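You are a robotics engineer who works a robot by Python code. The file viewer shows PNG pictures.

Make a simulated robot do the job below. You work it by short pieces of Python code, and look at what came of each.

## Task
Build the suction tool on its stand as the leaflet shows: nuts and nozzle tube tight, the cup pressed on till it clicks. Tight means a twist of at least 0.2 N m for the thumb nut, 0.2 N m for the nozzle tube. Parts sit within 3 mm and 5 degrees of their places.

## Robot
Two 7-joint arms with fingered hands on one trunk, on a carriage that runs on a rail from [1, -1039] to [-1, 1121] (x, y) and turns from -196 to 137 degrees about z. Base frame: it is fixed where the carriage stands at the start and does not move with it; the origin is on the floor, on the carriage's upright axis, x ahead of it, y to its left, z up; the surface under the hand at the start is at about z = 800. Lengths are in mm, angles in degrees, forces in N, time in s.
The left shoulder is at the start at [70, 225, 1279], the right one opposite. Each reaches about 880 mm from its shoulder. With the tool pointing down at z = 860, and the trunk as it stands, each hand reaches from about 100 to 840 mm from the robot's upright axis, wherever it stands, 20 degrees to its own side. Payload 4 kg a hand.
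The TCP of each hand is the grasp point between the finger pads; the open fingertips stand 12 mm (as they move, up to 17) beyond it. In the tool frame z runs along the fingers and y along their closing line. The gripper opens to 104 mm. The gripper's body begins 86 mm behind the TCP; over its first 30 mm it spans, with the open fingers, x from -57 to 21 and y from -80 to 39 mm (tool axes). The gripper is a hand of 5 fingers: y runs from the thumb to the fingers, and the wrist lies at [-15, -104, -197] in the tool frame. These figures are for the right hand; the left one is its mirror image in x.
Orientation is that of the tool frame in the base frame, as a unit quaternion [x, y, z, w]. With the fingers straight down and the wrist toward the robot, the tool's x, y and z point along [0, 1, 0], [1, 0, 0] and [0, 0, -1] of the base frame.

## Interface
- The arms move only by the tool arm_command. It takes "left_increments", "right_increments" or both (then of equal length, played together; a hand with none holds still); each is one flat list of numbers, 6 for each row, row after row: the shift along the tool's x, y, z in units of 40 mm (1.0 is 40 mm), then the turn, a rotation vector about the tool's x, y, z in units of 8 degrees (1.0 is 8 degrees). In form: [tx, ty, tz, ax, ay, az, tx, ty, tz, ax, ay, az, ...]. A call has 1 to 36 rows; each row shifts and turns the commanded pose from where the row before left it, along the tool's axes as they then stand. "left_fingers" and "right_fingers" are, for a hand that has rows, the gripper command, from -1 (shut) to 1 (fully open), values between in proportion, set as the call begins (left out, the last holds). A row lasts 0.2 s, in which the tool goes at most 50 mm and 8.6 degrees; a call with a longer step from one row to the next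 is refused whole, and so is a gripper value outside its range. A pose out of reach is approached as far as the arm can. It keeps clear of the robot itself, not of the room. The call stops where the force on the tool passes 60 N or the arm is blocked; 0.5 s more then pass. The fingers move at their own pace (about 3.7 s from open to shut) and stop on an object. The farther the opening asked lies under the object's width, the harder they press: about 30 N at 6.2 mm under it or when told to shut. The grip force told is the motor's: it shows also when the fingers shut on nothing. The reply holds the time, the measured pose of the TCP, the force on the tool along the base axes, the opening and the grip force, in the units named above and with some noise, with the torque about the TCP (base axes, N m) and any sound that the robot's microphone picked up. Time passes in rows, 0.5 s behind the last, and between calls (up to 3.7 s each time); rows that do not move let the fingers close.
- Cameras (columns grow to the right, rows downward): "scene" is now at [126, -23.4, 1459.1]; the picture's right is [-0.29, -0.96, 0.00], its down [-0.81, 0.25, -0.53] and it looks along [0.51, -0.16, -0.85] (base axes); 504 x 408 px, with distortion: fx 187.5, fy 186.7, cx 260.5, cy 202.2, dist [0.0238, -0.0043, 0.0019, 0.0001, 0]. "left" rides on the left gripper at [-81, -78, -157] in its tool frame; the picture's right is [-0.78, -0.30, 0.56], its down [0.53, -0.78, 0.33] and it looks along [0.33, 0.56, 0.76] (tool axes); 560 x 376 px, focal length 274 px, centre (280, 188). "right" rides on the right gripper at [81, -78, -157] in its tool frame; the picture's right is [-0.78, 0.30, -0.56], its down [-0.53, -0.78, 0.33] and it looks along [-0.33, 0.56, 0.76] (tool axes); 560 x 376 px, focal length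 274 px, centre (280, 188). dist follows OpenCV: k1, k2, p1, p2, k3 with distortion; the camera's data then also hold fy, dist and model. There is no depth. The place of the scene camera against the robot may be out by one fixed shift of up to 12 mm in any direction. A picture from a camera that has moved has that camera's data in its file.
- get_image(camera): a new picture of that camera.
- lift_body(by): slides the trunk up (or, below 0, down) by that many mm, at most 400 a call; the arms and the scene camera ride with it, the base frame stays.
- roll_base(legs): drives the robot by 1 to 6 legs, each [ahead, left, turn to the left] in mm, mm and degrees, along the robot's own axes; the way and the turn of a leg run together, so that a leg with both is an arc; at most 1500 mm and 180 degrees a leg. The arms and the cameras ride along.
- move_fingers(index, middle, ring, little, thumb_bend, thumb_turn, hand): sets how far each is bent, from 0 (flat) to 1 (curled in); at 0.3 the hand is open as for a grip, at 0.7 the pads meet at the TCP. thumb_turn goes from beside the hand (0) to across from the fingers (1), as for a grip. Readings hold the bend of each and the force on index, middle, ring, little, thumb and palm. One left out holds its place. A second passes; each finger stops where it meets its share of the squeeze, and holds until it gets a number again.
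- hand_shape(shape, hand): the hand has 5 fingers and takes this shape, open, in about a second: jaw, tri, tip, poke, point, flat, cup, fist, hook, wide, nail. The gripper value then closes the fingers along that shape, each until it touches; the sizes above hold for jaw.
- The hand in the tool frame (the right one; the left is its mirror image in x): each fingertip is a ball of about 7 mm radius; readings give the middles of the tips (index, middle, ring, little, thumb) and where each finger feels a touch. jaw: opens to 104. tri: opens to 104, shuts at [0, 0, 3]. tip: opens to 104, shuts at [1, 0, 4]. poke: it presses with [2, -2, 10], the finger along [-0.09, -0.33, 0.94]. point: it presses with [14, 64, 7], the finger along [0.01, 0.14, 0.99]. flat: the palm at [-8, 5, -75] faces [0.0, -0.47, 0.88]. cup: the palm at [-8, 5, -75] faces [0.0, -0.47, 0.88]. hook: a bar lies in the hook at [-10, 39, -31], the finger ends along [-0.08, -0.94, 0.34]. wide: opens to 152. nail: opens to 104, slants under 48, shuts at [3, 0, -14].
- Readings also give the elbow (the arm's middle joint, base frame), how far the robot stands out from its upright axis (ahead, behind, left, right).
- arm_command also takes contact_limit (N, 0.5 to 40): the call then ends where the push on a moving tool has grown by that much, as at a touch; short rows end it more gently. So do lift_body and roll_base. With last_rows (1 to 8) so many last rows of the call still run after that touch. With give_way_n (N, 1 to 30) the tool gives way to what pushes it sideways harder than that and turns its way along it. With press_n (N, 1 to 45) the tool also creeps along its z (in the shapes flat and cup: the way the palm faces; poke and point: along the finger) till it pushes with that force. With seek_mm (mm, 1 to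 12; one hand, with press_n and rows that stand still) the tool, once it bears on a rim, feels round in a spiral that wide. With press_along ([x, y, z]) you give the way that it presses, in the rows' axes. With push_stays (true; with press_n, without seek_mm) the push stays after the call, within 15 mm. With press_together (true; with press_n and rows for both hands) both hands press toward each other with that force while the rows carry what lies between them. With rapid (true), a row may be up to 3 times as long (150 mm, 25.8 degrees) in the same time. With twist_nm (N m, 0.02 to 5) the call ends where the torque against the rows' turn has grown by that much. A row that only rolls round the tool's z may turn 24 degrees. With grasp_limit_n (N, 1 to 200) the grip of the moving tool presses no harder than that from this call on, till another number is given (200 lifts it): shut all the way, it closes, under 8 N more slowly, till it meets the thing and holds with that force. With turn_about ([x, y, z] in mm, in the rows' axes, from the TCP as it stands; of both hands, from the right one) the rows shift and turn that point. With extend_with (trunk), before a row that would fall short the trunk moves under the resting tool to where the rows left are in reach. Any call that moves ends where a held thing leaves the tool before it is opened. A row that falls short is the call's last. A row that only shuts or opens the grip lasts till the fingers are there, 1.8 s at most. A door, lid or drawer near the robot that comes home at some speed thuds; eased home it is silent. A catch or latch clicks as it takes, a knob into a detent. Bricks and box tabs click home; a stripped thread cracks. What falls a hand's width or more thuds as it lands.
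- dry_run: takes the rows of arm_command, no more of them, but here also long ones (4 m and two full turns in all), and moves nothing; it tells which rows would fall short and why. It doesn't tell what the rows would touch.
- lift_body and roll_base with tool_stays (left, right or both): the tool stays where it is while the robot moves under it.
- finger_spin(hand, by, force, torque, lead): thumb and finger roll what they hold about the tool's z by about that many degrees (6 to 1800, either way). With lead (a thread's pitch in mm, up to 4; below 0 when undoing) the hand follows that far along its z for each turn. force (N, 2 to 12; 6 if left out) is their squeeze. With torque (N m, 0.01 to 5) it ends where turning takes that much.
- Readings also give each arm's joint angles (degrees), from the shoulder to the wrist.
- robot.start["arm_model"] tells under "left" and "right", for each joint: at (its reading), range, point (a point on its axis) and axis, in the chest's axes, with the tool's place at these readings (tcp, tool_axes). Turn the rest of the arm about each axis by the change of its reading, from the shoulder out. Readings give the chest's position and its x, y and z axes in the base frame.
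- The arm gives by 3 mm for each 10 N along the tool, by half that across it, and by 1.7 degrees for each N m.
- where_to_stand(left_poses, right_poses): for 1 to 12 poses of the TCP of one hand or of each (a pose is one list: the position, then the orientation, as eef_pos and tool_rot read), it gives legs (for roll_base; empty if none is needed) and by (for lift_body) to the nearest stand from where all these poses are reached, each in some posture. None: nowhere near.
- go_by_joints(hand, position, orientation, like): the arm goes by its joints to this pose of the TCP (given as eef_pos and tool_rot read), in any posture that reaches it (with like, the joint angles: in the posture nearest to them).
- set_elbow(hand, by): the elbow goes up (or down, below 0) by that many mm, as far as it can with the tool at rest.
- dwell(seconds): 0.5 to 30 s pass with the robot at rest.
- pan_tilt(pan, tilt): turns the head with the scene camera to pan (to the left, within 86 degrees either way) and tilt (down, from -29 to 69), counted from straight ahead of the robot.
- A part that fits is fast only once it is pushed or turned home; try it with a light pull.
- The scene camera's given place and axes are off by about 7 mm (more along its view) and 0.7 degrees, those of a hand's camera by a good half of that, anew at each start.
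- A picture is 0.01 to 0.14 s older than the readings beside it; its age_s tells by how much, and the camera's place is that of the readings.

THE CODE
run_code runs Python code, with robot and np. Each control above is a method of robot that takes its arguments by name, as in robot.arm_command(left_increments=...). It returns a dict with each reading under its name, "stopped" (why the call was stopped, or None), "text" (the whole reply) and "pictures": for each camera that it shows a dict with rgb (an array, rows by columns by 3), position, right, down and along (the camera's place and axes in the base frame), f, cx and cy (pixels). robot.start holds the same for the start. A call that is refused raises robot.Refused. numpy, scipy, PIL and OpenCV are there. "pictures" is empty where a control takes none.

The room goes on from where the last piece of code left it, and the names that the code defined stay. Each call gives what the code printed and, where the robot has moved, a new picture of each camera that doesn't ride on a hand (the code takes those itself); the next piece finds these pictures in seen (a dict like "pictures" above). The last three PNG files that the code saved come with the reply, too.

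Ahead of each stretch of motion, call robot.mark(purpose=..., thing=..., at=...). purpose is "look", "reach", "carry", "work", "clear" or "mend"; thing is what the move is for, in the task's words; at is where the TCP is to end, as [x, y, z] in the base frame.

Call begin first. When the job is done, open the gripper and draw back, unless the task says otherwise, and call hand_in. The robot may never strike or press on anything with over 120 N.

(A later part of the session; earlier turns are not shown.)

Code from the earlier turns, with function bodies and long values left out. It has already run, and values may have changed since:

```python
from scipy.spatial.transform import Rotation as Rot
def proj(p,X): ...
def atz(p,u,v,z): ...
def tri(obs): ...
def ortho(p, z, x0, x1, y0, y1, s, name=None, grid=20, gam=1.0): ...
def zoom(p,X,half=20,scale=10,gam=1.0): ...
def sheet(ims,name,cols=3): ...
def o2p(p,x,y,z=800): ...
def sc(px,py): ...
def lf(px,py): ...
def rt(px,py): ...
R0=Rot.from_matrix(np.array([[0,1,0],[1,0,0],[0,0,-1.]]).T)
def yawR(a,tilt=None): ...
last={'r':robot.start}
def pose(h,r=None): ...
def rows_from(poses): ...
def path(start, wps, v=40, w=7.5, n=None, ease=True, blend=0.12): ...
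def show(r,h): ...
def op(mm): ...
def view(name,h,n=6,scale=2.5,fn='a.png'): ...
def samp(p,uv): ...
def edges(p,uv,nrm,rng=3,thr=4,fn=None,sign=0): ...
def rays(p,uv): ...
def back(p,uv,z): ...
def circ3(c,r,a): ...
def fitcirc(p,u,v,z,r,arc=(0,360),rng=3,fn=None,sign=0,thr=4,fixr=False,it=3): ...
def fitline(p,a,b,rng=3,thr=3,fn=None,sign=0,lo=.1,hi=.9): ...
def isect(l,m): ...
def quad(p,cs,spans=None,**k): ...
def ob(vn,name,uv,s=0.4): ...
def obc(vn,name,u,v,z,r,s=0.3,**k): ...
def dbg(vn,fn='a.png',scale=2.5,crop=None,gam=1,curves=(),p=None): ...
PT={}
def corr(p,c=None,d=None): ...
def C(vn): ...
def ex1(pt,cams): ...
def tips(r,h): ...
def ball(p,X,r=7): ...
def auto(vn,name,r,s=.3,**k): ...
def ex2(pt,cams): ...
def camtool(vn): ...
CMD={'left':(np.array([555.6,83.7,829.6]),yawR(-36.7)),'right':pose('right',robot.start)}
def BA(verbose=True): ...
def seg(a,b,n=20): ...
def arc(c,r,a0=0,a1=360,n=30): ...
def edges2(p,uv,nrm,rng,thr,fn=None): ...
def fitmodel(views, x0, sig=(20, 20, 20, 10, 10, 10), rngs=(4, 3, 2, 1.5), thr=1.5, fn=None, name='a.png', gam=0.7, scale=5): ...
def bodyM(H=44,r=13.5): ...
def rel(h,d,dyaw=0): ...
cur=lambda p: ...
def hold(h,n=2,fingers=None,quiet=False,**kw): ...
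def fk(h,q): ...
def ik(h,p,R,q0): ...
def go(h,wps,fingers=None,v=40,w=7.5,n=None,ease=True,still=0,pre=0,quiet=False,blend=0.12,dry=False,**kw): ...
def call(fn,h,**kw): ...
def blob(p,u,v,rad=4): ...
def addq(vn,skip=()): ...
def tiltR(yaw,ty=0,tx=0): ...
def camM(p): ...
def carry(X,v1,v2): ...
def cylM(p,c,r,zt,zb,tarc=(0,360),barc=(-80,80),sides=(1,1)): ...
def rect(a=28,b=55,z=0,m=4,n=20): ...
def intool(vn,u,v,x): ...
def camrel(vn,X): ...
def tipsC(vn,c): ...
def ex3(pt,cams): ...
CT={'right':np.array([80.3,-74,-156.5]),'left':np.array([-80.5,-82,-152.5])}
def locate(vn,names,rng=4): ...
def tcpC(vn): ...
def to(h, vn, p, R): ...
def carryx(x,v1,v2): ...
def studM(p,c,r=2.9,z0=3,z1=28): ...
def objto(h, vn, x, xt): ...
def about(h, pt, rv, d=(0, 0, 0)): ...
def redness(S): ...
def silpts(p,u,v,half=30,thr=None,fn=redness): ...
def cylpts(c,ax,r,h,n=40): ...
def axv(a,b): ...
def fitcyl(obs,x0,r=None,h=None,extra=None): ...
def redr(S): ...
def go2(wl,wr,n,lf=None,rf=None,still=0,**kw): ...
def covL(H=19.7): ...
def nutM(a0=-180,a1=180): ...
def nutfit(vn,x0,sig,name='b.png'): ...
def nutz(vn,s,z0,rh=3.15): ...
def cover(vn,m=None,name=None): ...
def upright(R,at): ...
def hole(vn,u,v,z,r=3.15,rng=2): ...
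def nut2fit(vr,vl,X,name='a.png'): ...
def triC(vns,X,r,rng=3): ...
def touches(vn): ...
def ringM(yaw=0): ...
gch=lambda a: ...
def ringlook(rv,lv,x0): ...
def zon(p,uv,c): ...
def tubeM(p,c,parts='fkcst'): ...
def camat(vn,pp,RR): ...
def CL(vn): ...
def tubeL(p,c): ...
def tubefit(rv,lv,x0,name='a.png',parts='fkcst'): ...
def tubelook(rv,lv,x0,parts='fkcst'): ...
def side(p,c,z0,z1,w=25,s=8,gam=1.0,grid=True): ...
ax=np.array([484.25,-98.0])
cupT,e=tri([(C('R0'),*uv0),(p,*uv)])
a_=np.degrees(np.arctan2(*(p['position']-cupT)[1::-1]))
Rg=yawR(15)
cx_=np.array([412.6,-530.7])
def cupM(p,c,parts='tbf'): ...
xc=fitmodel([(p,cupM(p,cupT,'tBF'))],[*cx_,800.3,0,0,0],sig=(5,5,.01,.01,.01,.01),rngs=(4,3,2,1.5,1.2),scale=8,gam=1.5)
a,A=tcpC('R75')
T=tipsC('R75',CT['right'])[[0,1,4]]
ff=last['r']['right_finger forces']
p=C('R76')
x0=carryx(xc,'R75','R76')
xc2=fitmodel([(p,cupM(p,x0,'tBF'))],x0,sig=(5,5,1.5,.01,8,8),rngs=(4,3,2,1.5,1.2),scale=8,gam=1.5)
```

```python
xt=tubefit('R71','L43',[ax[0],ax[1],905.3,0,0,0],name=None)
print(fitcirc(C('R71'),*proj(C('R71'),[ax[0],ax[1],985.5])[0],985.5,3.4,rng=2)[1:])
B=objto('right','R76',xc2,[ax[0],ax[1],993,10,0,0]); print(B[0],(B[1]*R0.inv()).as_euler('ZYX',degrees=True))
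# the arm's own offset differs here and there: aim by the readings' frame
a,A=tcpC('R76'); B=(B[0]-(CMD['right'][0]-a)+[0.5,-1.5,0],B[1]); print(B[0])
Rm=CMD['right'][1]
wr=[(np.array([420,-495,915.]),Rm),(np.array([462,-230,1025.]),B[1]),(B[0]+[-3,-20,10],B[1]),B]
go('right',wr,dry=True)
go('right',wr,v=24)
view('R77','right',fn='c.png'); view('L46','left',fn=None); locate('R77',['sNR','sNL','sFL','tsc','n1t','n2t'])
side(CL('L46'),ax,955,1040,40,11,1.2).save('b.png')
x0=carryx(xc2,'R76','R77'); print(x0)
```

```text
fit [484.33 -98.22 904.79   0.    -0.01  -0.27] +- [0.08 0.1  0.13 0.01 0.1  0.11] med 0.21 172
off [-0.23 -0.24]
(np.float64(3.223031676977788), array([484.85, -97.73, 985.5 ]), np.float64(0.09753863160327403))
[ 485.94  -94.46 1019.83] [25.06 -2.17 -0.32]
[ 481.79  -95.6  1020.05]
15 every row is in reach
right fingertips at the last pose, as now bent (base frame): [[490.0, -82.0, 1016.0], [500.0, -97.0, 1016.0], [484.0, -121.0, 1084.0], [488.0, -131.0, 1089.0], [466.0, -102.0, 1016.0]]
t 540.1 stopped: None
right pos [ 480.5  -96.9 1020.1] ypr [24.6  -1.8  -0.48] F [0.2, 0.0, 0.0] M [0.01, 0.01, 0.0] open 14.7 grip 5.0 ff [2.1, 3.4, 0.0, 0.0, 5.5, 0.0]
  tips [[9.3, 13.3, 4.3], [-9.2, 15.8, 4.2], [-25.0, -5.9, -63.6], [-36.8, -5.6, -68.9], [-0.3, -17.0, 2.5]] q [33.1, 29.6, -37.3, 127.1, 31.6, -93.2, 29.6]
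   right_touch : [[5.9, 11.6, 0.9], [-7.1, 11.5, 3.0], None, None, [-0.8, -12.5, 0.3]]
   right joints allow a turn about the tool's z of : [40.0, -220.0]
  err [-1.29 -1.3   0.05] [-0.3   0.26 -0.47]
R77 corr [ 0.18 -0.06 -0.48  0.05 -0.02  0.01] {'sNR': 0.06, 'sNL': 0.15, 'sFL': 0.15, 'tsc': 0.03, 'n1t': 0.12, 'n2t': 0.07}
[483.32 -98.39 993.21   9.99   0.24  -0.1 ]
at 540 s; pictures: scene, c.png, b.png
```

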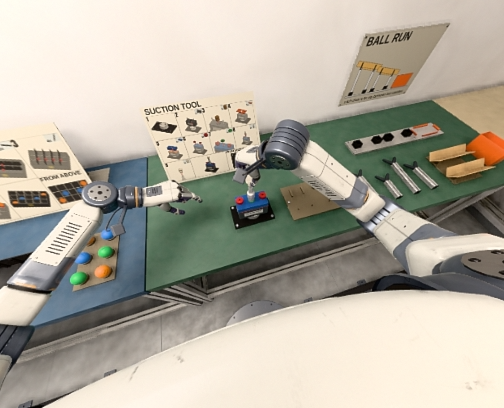

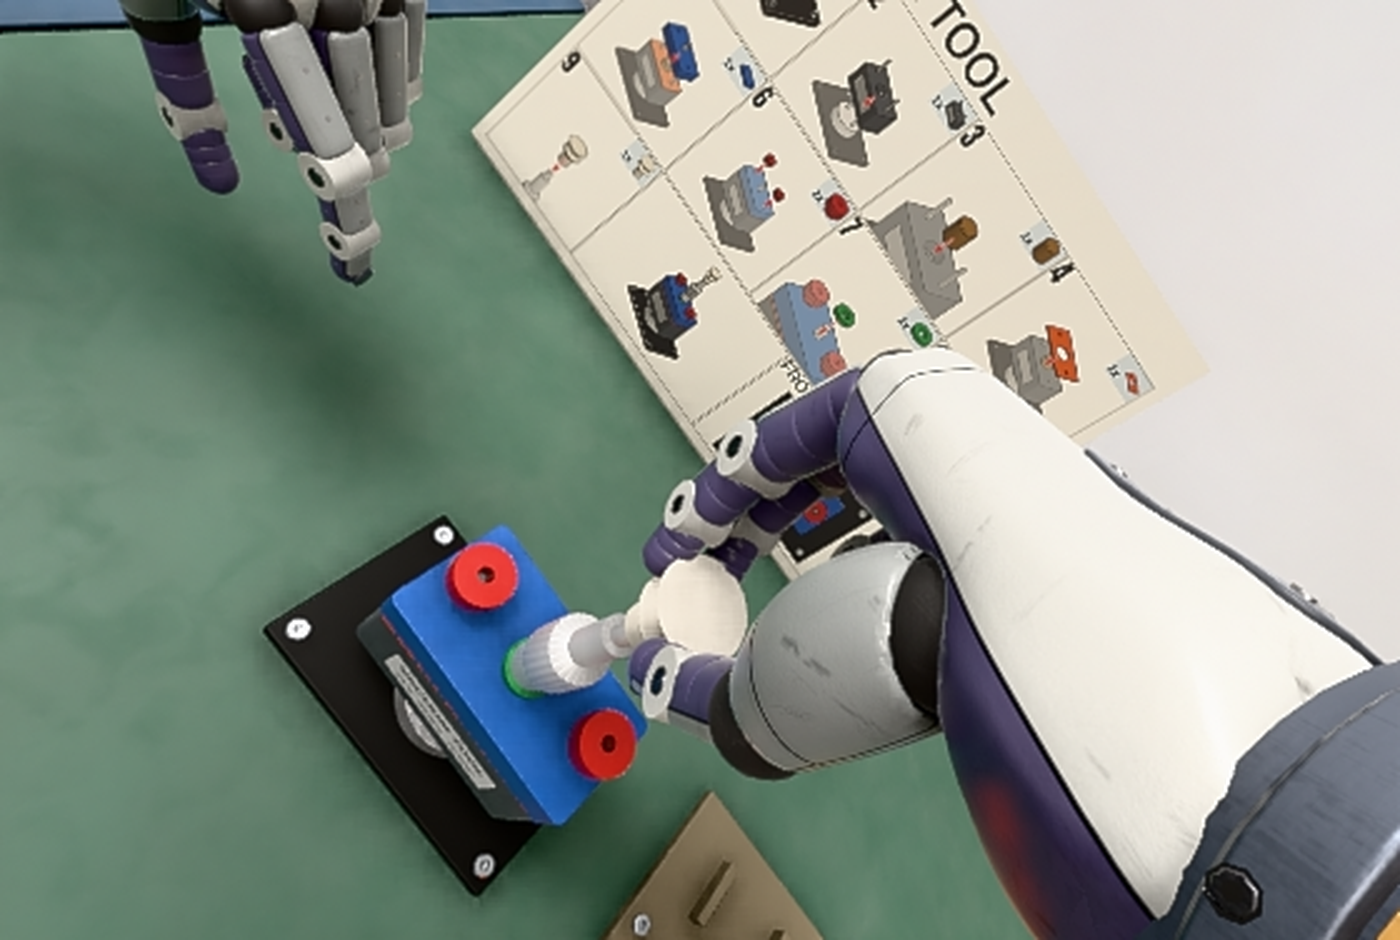

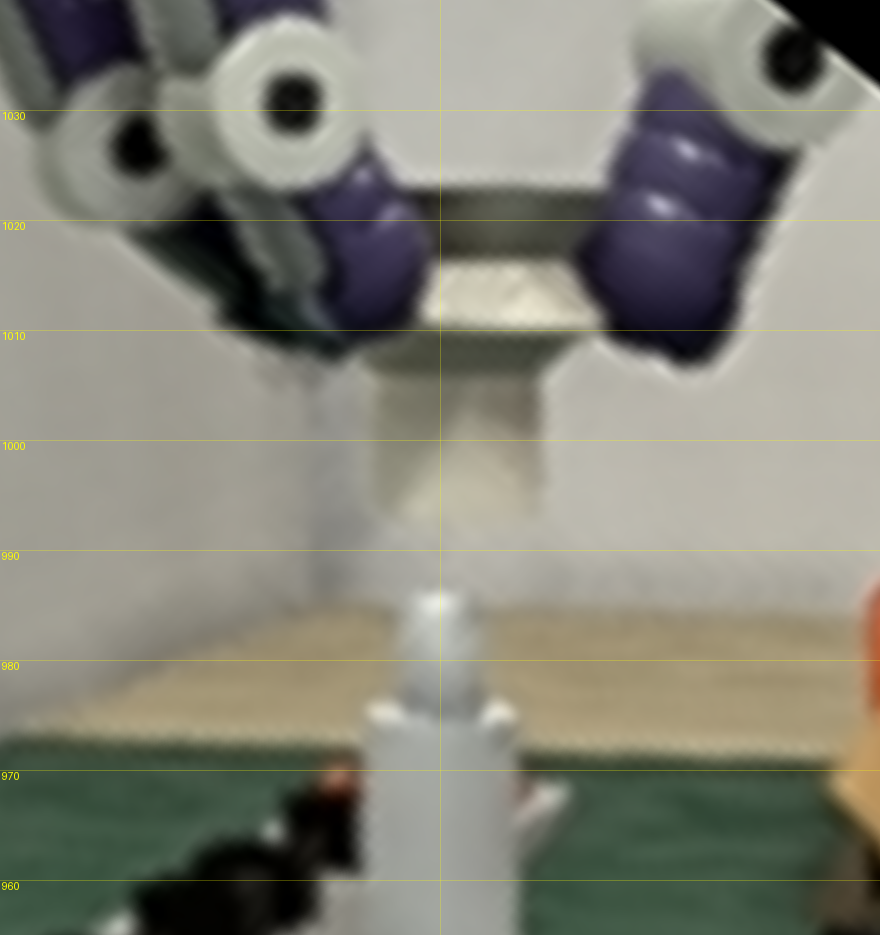

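```python
def sidesM(p,c,r,z0,z1,n=10):
    d=p['position']-np.array(c[:3]); a=np.degrees(np.arctan2(d[1],d[0])); h=np.degrees(np.arccos(r/np.hypot(*d[:2])))
    return [seg(e+[0,0,z0],e+[0,0,z1],n) for e in [np.array([np.cos(np.radians(a+s*h)),np.sin(np.radians(a+s*h)),0])*r for s in(-1,1)]],a
def cupL(p,c):
    m,a=sidesM(p,c,7.9,2,12,14); return m+[arc([0,0,30],15,a-15,a+45,12),arc([0,0,17.6],13.6,a-5,a+45,8)]
def topM(p,c,R=True):
    m,a=sidesM(p,c,7.0,-20,-2,14)
    return m+([arc([0,0,0],7.0,a-90,a+70,16)] if R else [])
def cupfit(rv,lv,x0):
    x0=np.array(x0,float); R_=Rot.from_euler('ZYX',x0[3:],degrees=True).apply([0,0,1.]); x0[3:]=[0,np.degrees(R_[0]),-np.degrees(R_[1])]
    x=fitmodel([(C(rv),cupM(C(rv),x0,'tBF')),(CL(lv),cupL(CL(lv),x0))],x0,sig=(5,5,3,.01,6,6),rngs=(3,2,1.5,1.2),scale=9,gam=1.3,name='a.png')
    s0=[ax[0],ax[1],975.3,0,0,0]
    s=fitmodel([(C(rv),topM(C(rv),s0)),(CL(lv),topM(CL(lv),s0,False))],s0,sig=(5,5,.3,.01,.01,.01),rngs=(2,1.5,1.2),scale=9,gam=1.3,name='b.png')
    print('cup - tube',x[:3]-s[:3]); return x,s
xc,sh=cupfit('R77','L46',x0)
```

```text
fit [482.86 -99.06 993.3   -0.     0.56  -2.27] +- [0.1  0.13 0.11 0.01 0.38 0.36] med 0.20 106
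fit [484.25 -98.04 975.52   0.     0.    -0.  ] +- [0.08 0.06 0.19 0.01 0.01 0.01] med 0.13 72
cup - tube [-1.39 -1.03 17.78]
at 540 s; pictures: a.png, b.png
```

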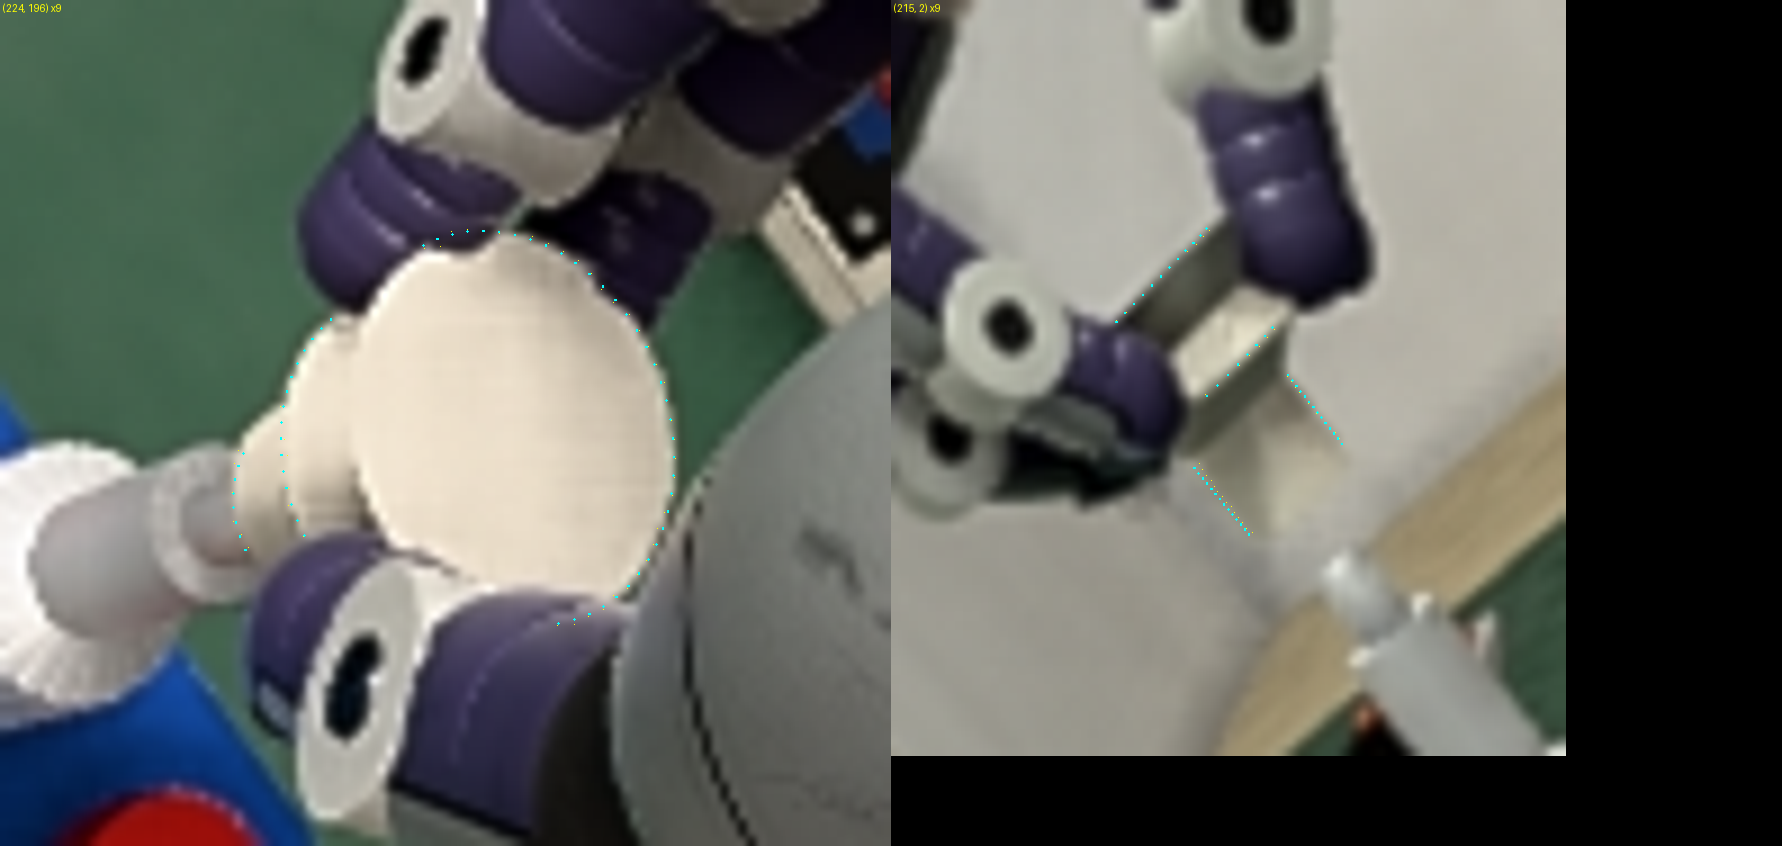

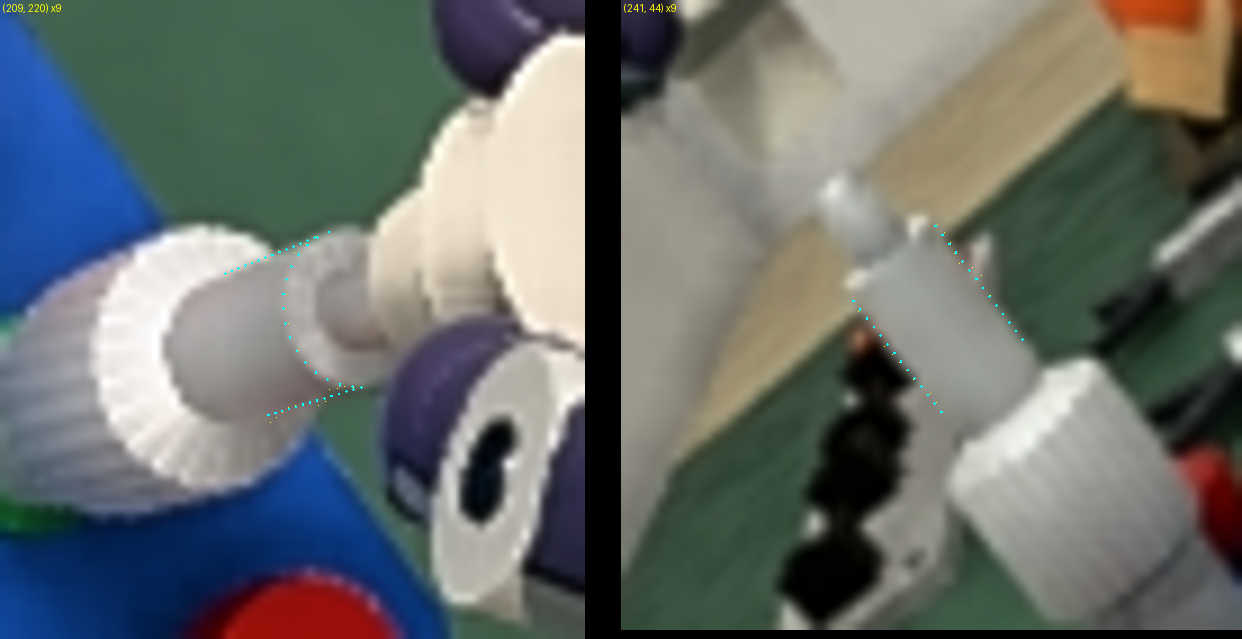

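```python
go('right',[objto('right','R77',xc,[sh[0],sh[1]-0.1,987.3,0,0.2,-0.6])],n=3)
def cuplook(rv,lv,x0):
    view(rv,'right',fn=None); view(lv,'left',fn=None); locate(rv,['sNR','sNL','sFL','tsc','n1t','n2t']); print('tcp',tcpC(rv)[0])
    out=cupfit(rv,lv,x0); side(CL(lv),ax,955,1040,40,9,1.2).save('c.png'); return out
xc,sh=cuplook('R78','L47',[ax[0],ax[1],987.3,0,0,0])
```

```text
t 540.9 stopped: None
right pos [ 482.1  -94.3 1014.2] ypr [24.47 -3.13  1.06] F [0.7, -0.3, -0.2] M [-0.01, 0.0, -0.01] open 14.7 grip 5.4 ff [2.1, 3.5, 0.0, 0.1, 5.4, 0.1]
  tips [[9.3, 13.3, 4.3], [-9.2, 15.8, 4.2], [-25.0, -5.9, -63.6], [-36.8, -5.6, -68.9], [-0.3, -17.0, 2.5]] q [31.2, 30.3, -36.5, 127.0, 31.5, -90.2, 29.4]
   right_touch : [[6.1, 11.0, 1.3], [-6.8, 12.9, 3.3], None, None, [-1.0, -13.1, 0.0]]
   right joints allow a turn about the tool's z of : [40.0, -220.0]
  err [-0.9   1.16  0.06] [-0.01  0.07 -0.52]
R78 corr [-0.   -0.57  0.22 -0.03 -0.02  0.01] {'sNR': 0.12, 'sNL': 0.08, 'sFL': 0.05, 'n1t': 0.02, 'n2t': 0.08}
tcp [ 481.96  -94.78 1015.15]
fit [485.18 -97.45 987.45  -0.    -0.84   1.06] +- [0.1  0.12 0.1  0.01 0.37 0.33] med 0.19 106
fit [484.34 -98.25 975.4   -0.     0.    -0.  ] +- [0.08 0.06 0.19 0.01 0.01 0.01] med 0.16 72
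cup - tube [ 0.84  0.8  12.05]
at 541 s; pictures: scene, a.png, b.png, c.png
```

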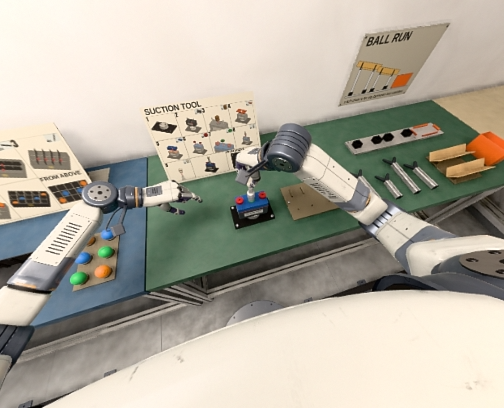

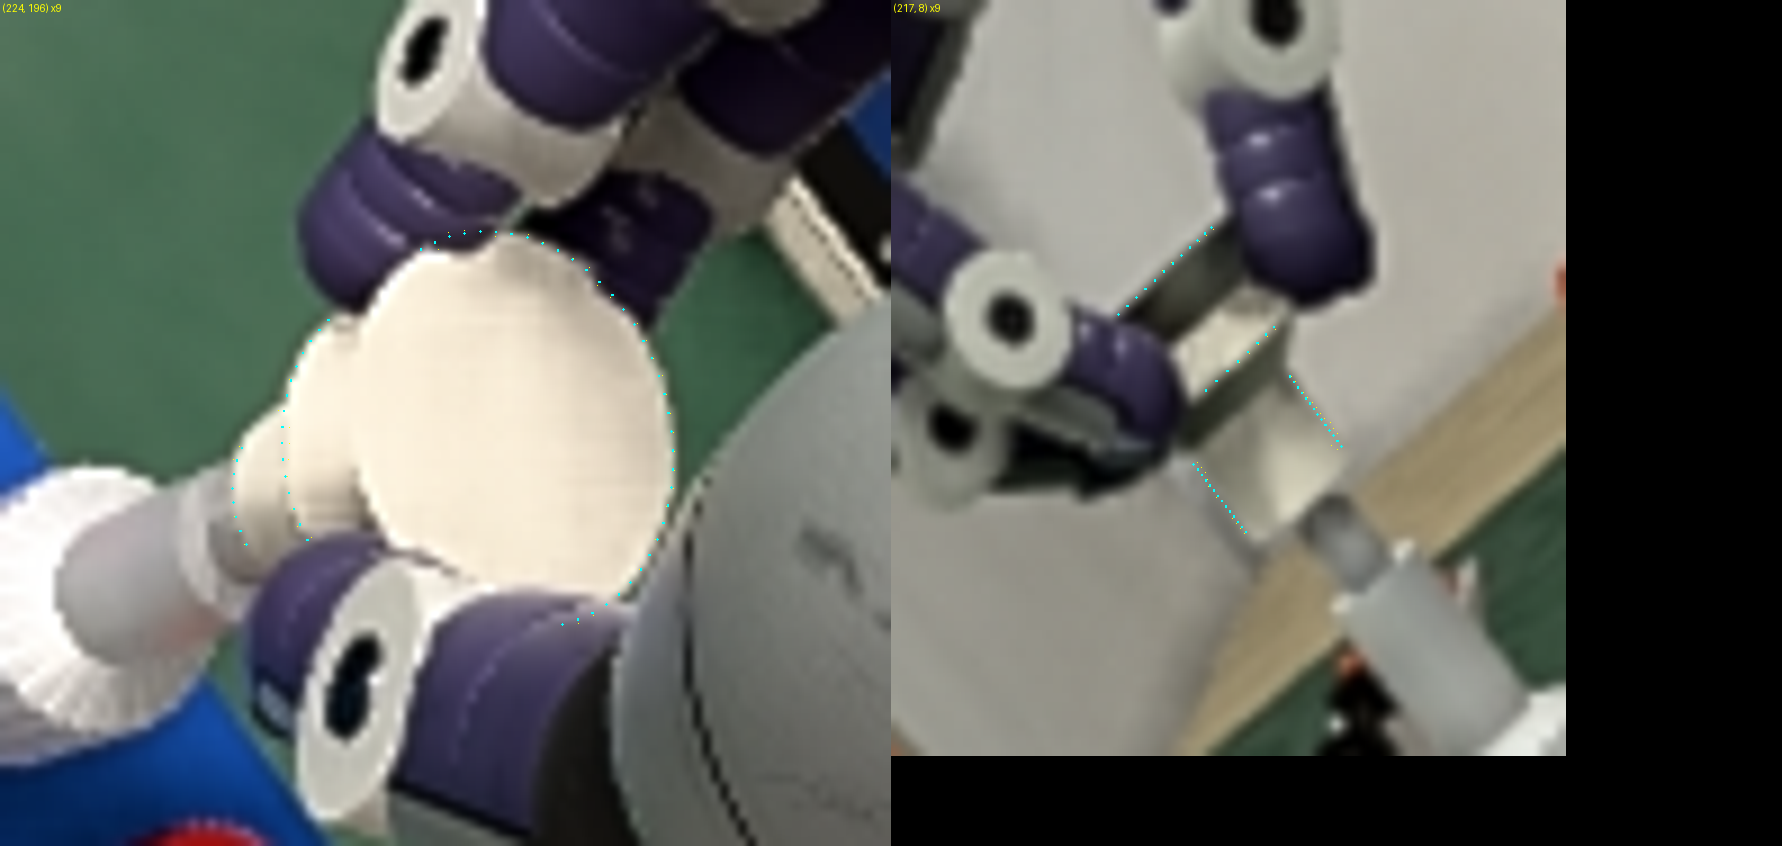

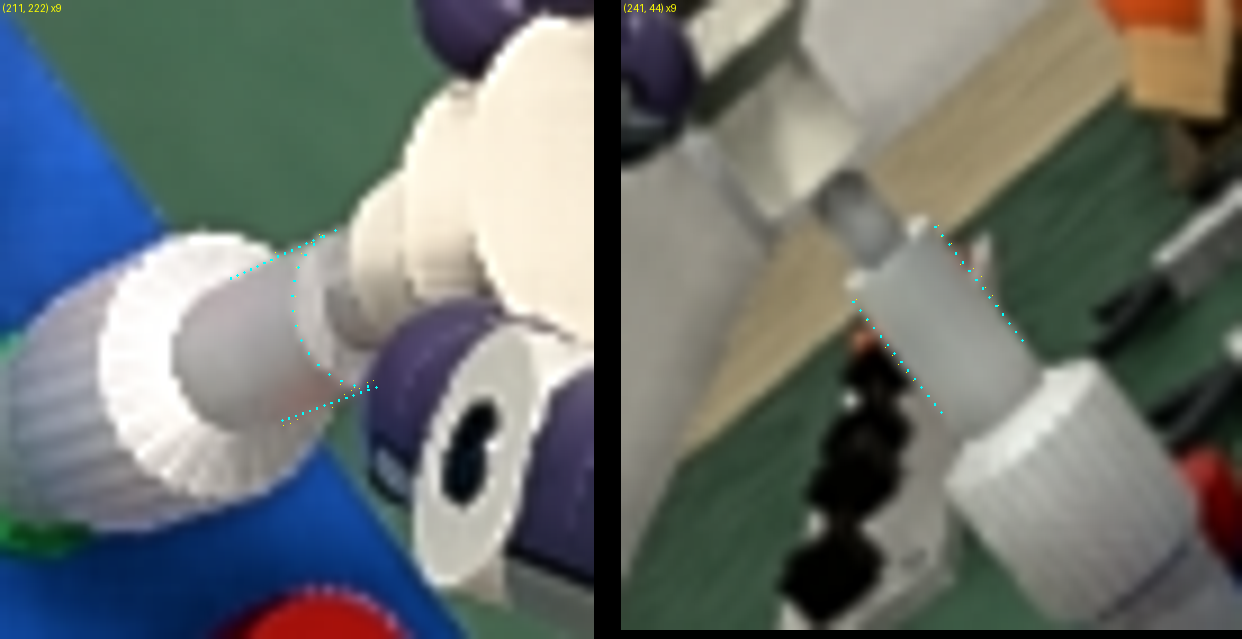

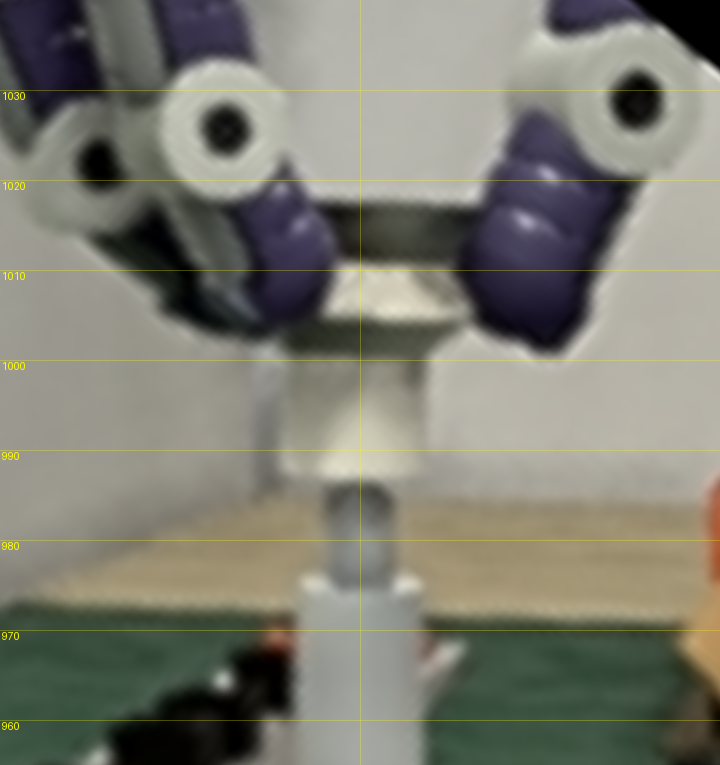

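```python
go('right',[rel('right',[-0.75,-0.6,-0.8]),rel('right',[-0.75,-0.6,-11])],n=11,contact_limit=2.5)
xc,sh=cuplook('R79','L48',[ax[0],ax[1],pose('right')[0][2]-27,0,0,0])
```

```text
t 542.6 stopped: stopped in row 6 (right hand): the force on the tool changed by as much as was asked; the commanded pose now lies on the row's line, as far along as the tool got
right pos [ 481.6  -96.  1011.7] ypr [24.41 -3.04  1.  ] F [-0.5, -0.6, -0.1] M [-0.01, -0.05, 0.02] open 16.3 grip 5.5 ff [1.7, 3.8, 0.0, 0.0, 5.5, 0.0]
  tips [[8.6, 11.5, 3.9], [-9.2, 15.8, 4.2], [-25.7, -5.2, -64.4], [-36.8, -5.6, -68.9], [-0.3, -17.0, 2.5]] q [30.8, 30.4, -36.7, 126.9, 31.2, -89.8, 29.3]
   right_touch : [[6.2, 9.4, 0.5], [-7.4, 12.0, 3.4], None, None, [-0.4, -12.8, 1.7]]
   right joints allow a turn about the tool's z of : [40.0, -220.0]
   stopped in row 6 (right hand) : the force on the tool changed by as much as was asked; the commanded pose now lies on the row's line, as far along as the tool got
  err [-0.65  0.06  8.56] [-0.1   0.13 -0.58]
R79 corr [-0.88  0.04  0.64  0.06  0.04 -0.04] {'sNR': 0.13, 'sNL': 0.14, 'sFL': 0.12, 'n1t': 0.1, 'n2t': 0.11}
tcp [ 481.68  -95.14 1011.31]
fit [484.6  -98.28 984.16  -0.    -0.32  -0.32] +- [0.1  0.13 0.11 0.01 0.39 0.35] med 0.18 107
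fit [484.21 -98.04 975.37   0.     0.    -0.  ] +- [0.08 0.06 0.21 0.01 0.01 0.01] med 0.21 70
cup - tube [ 0.39 -0.24  8.79]
at 543 s; pictures: scene, a.png, b.png, c.png
```

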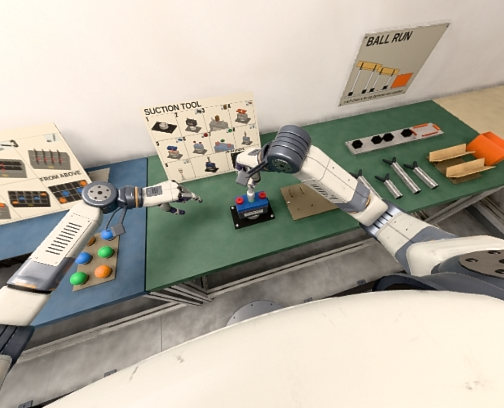

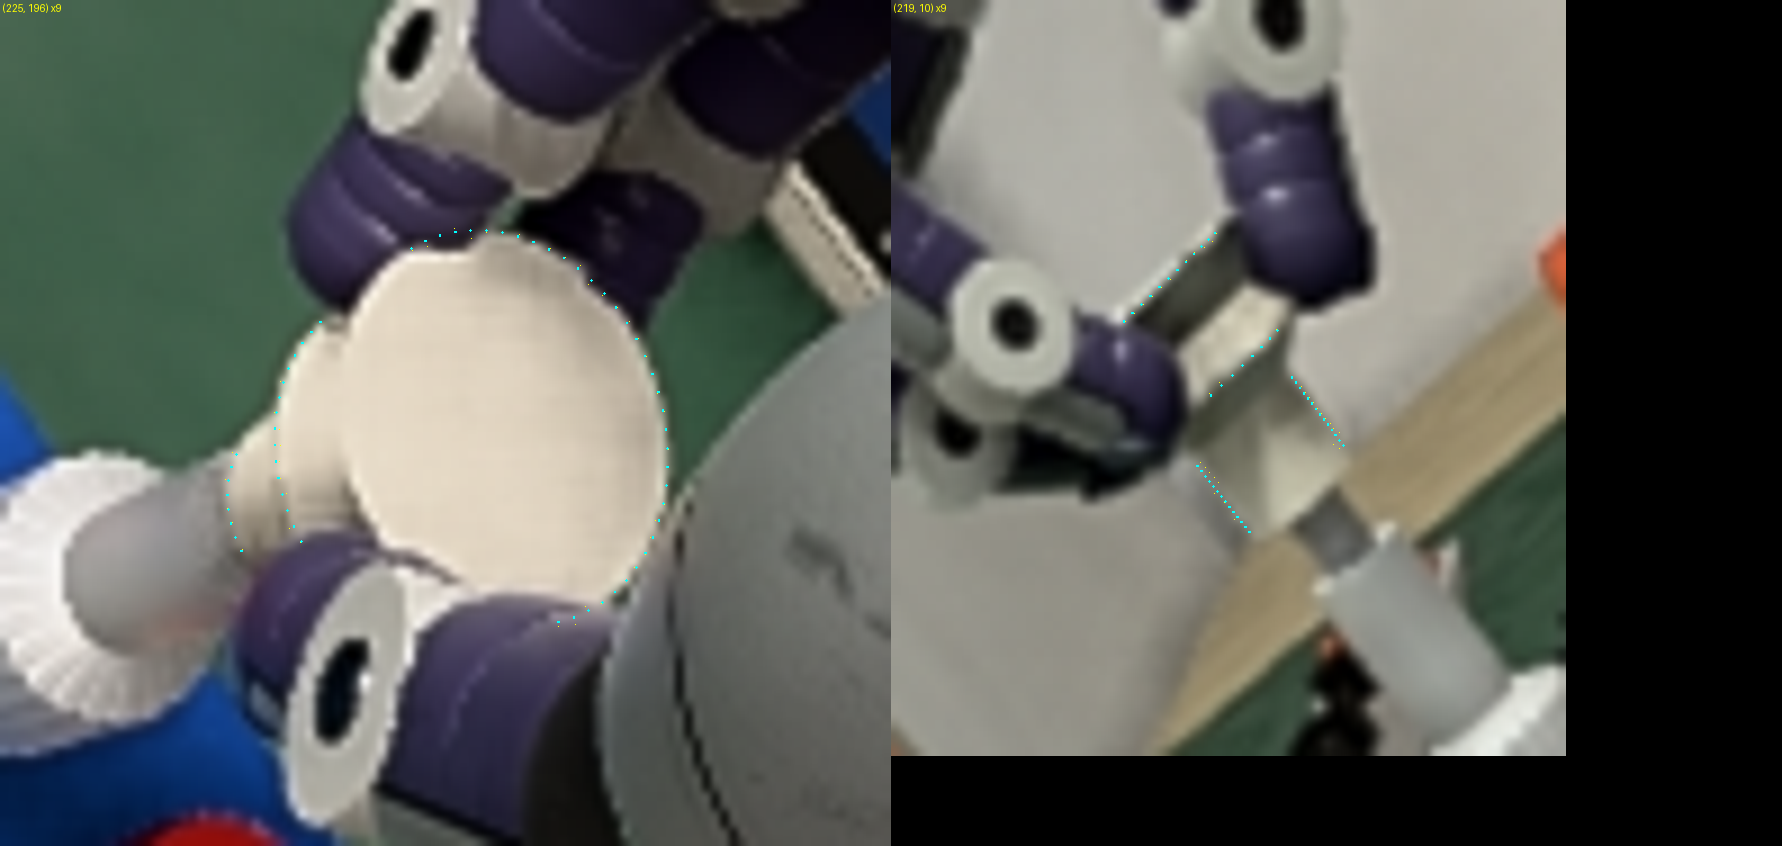

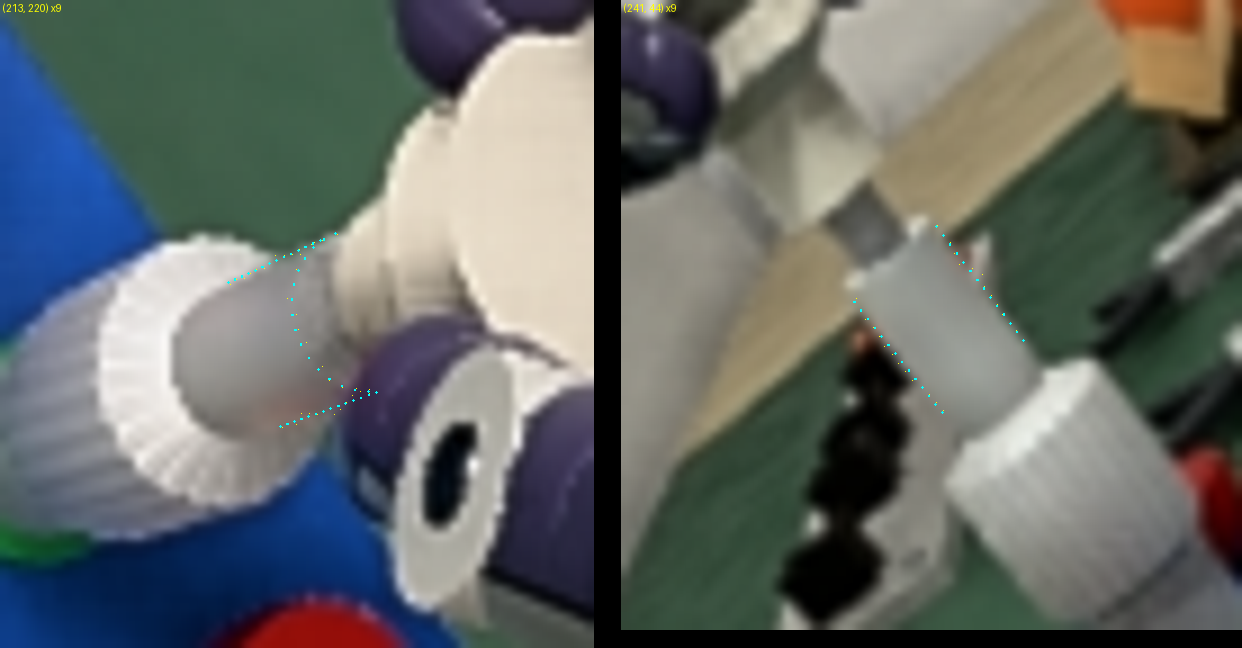

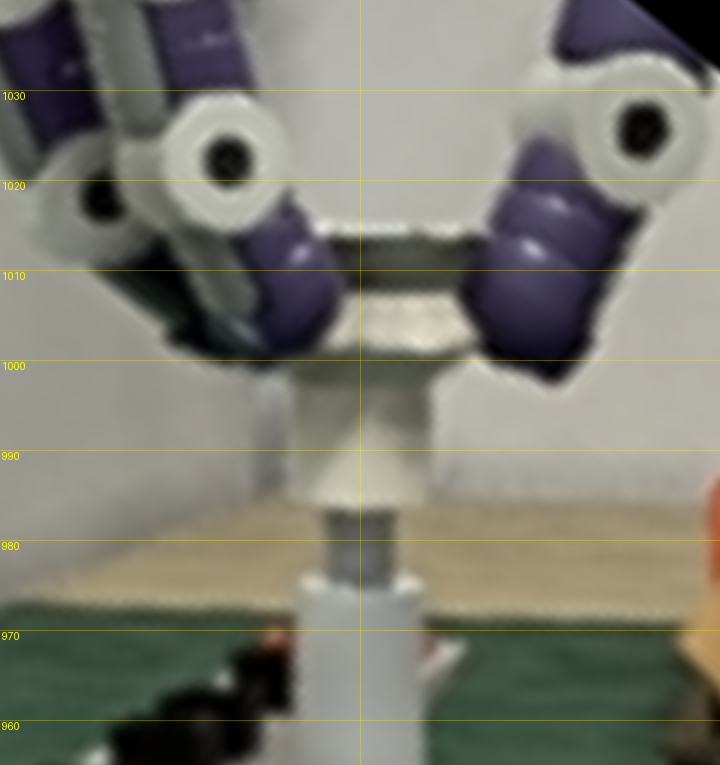

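```python
robot.mark(purpose='work',thing='cup',at=[482,-96,1002])
hold('right',2,fingers=-1,grasp_limit_n=25)
view('L49','left',fn=None); side(CL('L49'),ax,955,1040,40,9,1.2).save('c.png')
```

```text
t 543.5 stopped: None
right pos [ 481.7  -95.7 1012. ] ypr [24.41 -3.04  1.  ] F [-0.1, -1.1, 0.7] M [0.0, 0.01, 0.0] open 15.2 grip 16.9 ff [8.0, 10.5, 0.0, 0.0, 16.8, 0.0]
  tips [[10.1, 11.3, 4.2], [-9.1, 15.9, 2.6], [-25.2, -4.2, -65.3], [-37.1, -5.8, -70.3], [1.3, -14.9, 3.1]] q [30.9, 30.3, -36.6, 126.9, 31.2, -89.8, 29.4]
   left_mean force : [0.1, -0.25, 0.15]
   right_mean force : [-0.17, -0.35, -0.1]
   right_touch : [[6.7, 9.9, 0.2], [-6.8, 11.8, 2.6], None, None, [0.0, -12.3, 0.1]]
   right joints allow a turn about the tool's z of : [40.0, -220.0]
at 544 s; pictures: scene, c.png
```

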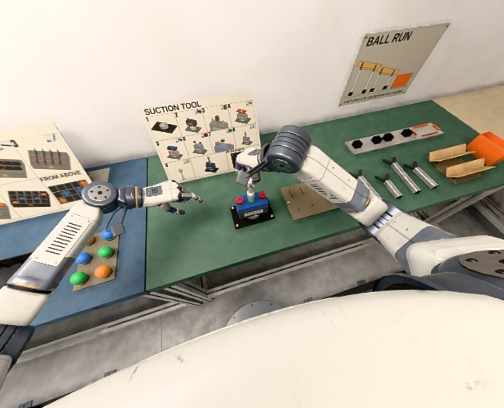

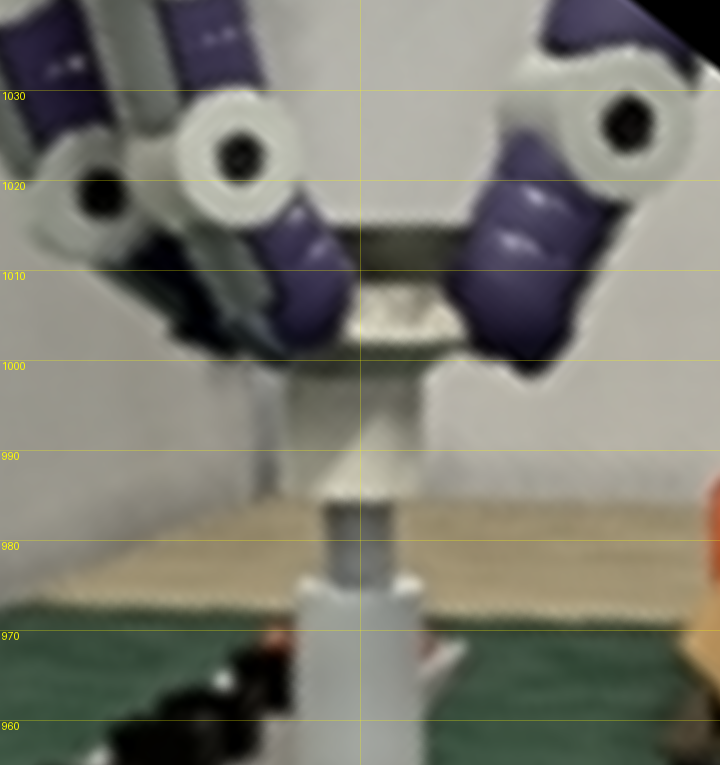

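```python
go('right',[rel('right',[-0.5,0,-1]),rel('right',[-0.5,0,-15])],n=12,contact_limit=16)
view('L50','left',fn=None); side(CL('L50'),ax,955,1040,40,9,1.2).save('c.png')
```

```text
t 546.2 stopped: None
right pos [ 480.6  -96.1 1001.4] ypr [24.47 -3.26  0.87] F [0.1, -2.0, 8.0] M [-0.02, -0.05, 0.02] open 14.1 grip 25.9 ff [10.8, 17.6, 0.0, 0.1, 27.2, 0.0]
  tips [[10.9, 10.2, 2.8], [-8.9, 14.6, 2.8], [-25.2, -3.9, -66.8], [-37.1, -5.8, -70.3], [-0.4, -14.4, 2.2]] q [29.3, 30.8, -37.1, 126.7, 29.9, -87.9, 29.1]
   right_touch : [[6.9, 10.3, -1.4], [-8.1, 11.3, 3.0], None, None, [-0.7, -12.3, 0.2]]
   right joints allow a turn about the tool's z of : [40.0, -220.0]
   heard : snap
  err [-0.5 -0.1  4.7] [-0.03 -0.25  0.06]
at 546 s; pictures: scene, c.png
```

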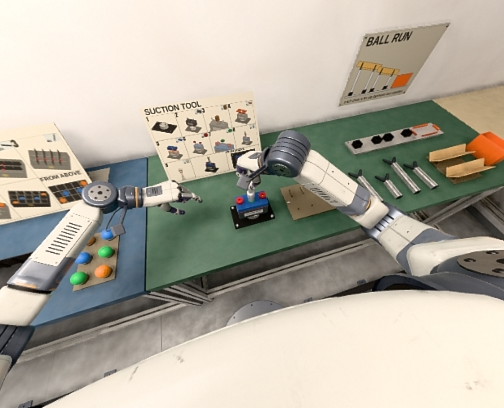

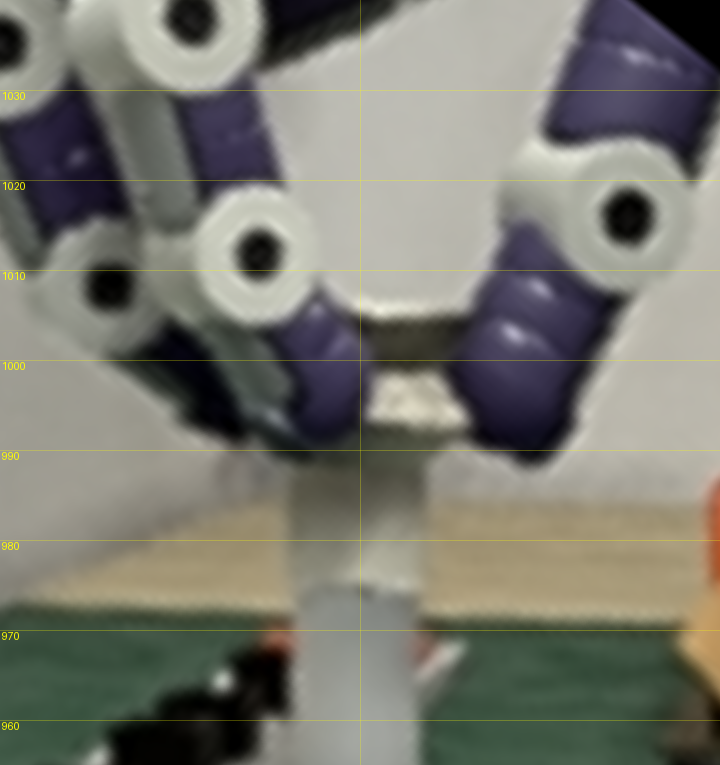

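```python
up=list(pose('right')[1].inv().apply([0,0,1.]))
hold('right',6,press_n=3,press_along=up)
view('L51','left',fn=None); side(CL('L51'),ax,955,1040,40,9,1.2).save('c.png')
```

```text
t 547.6 stopped: None
right pos [ 480.5  -95.1 1000.9] ypr [24.56 -2.98  1.09] F [-0.2, 1.1, -3.0] M [0.07, 0.04, 0.02] open 13.6 grip 24.7 ff [12.5, 14.4, 0.0, 0.0, 24.0, 0.0]
  tips [[8.5, 10.7, 2.9], [-11.2, 15.8, 2.8], [-25.2, -3.9, -66.8], [-37.1, -5.8, -70.3], [-0.7, -13.4, 2.0]] q [29.6, 30.7, -37.0, 126.6, 30.4, -88.4, 29.2]
   left_mean force : [0.11, 0.01, -0.21]
   right_mean force : [-0.02, 0.04, -3.76]
   right_touch : [[6.3, 9.3, 0.6], [-9.1, 12.0, 2.0], None, None, [-1.6, -10.6, -1.0]]
   right joints allow a turn about the tool's z of : [40.0, -220.0]
at 548 s; pictures: scene, c.png
```

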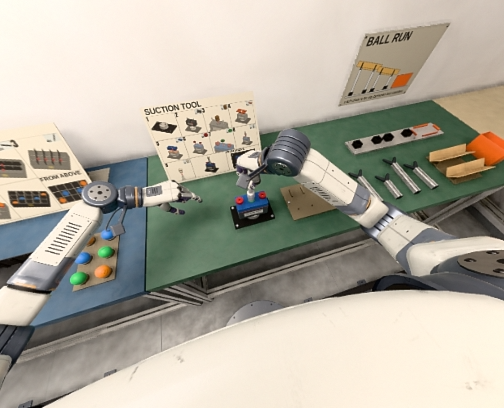

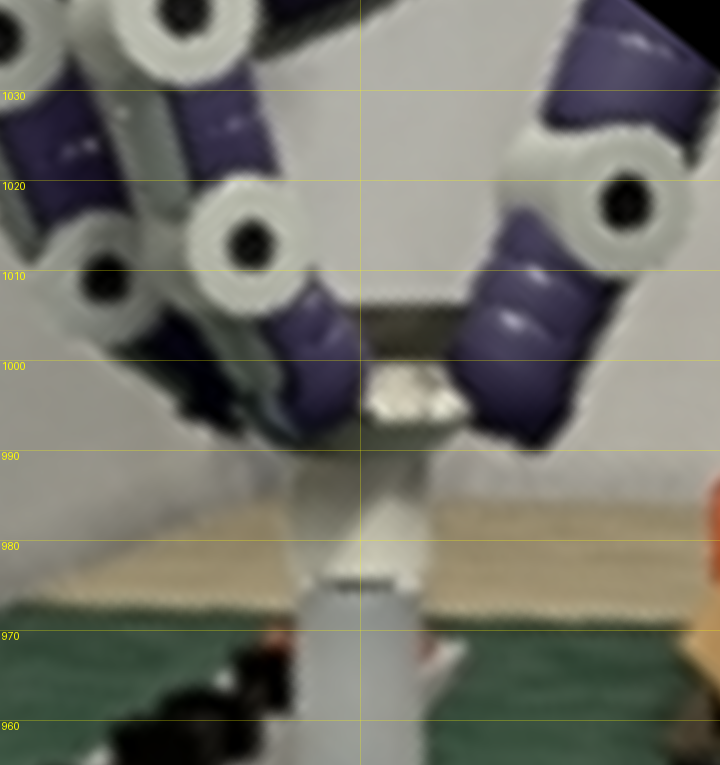

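```python
hold('right',5,press_n=6,press_along=[-u for u in up])
view('L52','left',fn=None)
robot.mark(purpose='clear',thing='cup',at=[440,-260,1040])
go('right',[rel('right',[0,0,1.5])],n=2,fingers=op(60),still=5)
view('L53','left',fn=None)
sheet([side(CL(v_),ax,955,1040,40,8,1.2) for v_ in('L52','L53')],'c.png')
```

```text
t 548.8 stopped: None
right pos [ 480.7  -95.9 1001.3] ypr [24.56 -3.29  1.03] F [-1.0, -0.5, 5.8] M [-0.06, 0.0, -0.02] open 13.3 grip 25.1 ff [12.3, 17.8, 0.0, 0.0, 28.0, 0.1]
  tips [[8.4, 9.6, 3.6], [-10.6, 14.8, 3.2], [-25.2, -3.9, -66.8], [-37.1, -5.8, -70.3], [0.3, -15.7, 2.3]] q [29.3, 30.7, -37.1, 126.7, 29.9, -87.9, 29.2]
   left_mean force : [0.05, -0.12, -0.01]
   right_mean force : [-1.57, 0.26, 4.98]
   right_touch : [[6.9, 10.4, 0.0], [-7.9, 12.2, 3.2], None, None, [-2.5, -11.0, -0.1]]
   right joints allow a turn about the tool's z of : [40.0, -220.0]
t 551.2 stopped: None
right pos [481.5 -94.4 997.6] ypr [24.56 -3.29  1.03] F [-0.4, 0.6, 0.6] M [-0.01, 0.0, 0.04] open 59.6 grip 0.1 ff [0.0, 0.0, 0.0, 0.0, 0.0, 0.0]
  tips [[9.4, 36.4, 4.1], [-9.0, 37.1, 4.2], [-25.1, -6.1, -55.1], [-35.5, -8.6, -62.1], [-0.4, -38.0, 3.5]] q [28.9, 30.7, -37.3, 126.5, 29.5, -87.3, 29.1]
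   left_mean force : [0.11, 0.12, 0.05]
   right_mean force : [-0.12, -0.07, -0.22]
   right joints allow a turn about the tool's z of : [40.0, -220.0]
  err [ 0.8  1.5 -5.2] [0. 0. 0.]
at 551 s; pictures: scene, c.png
```

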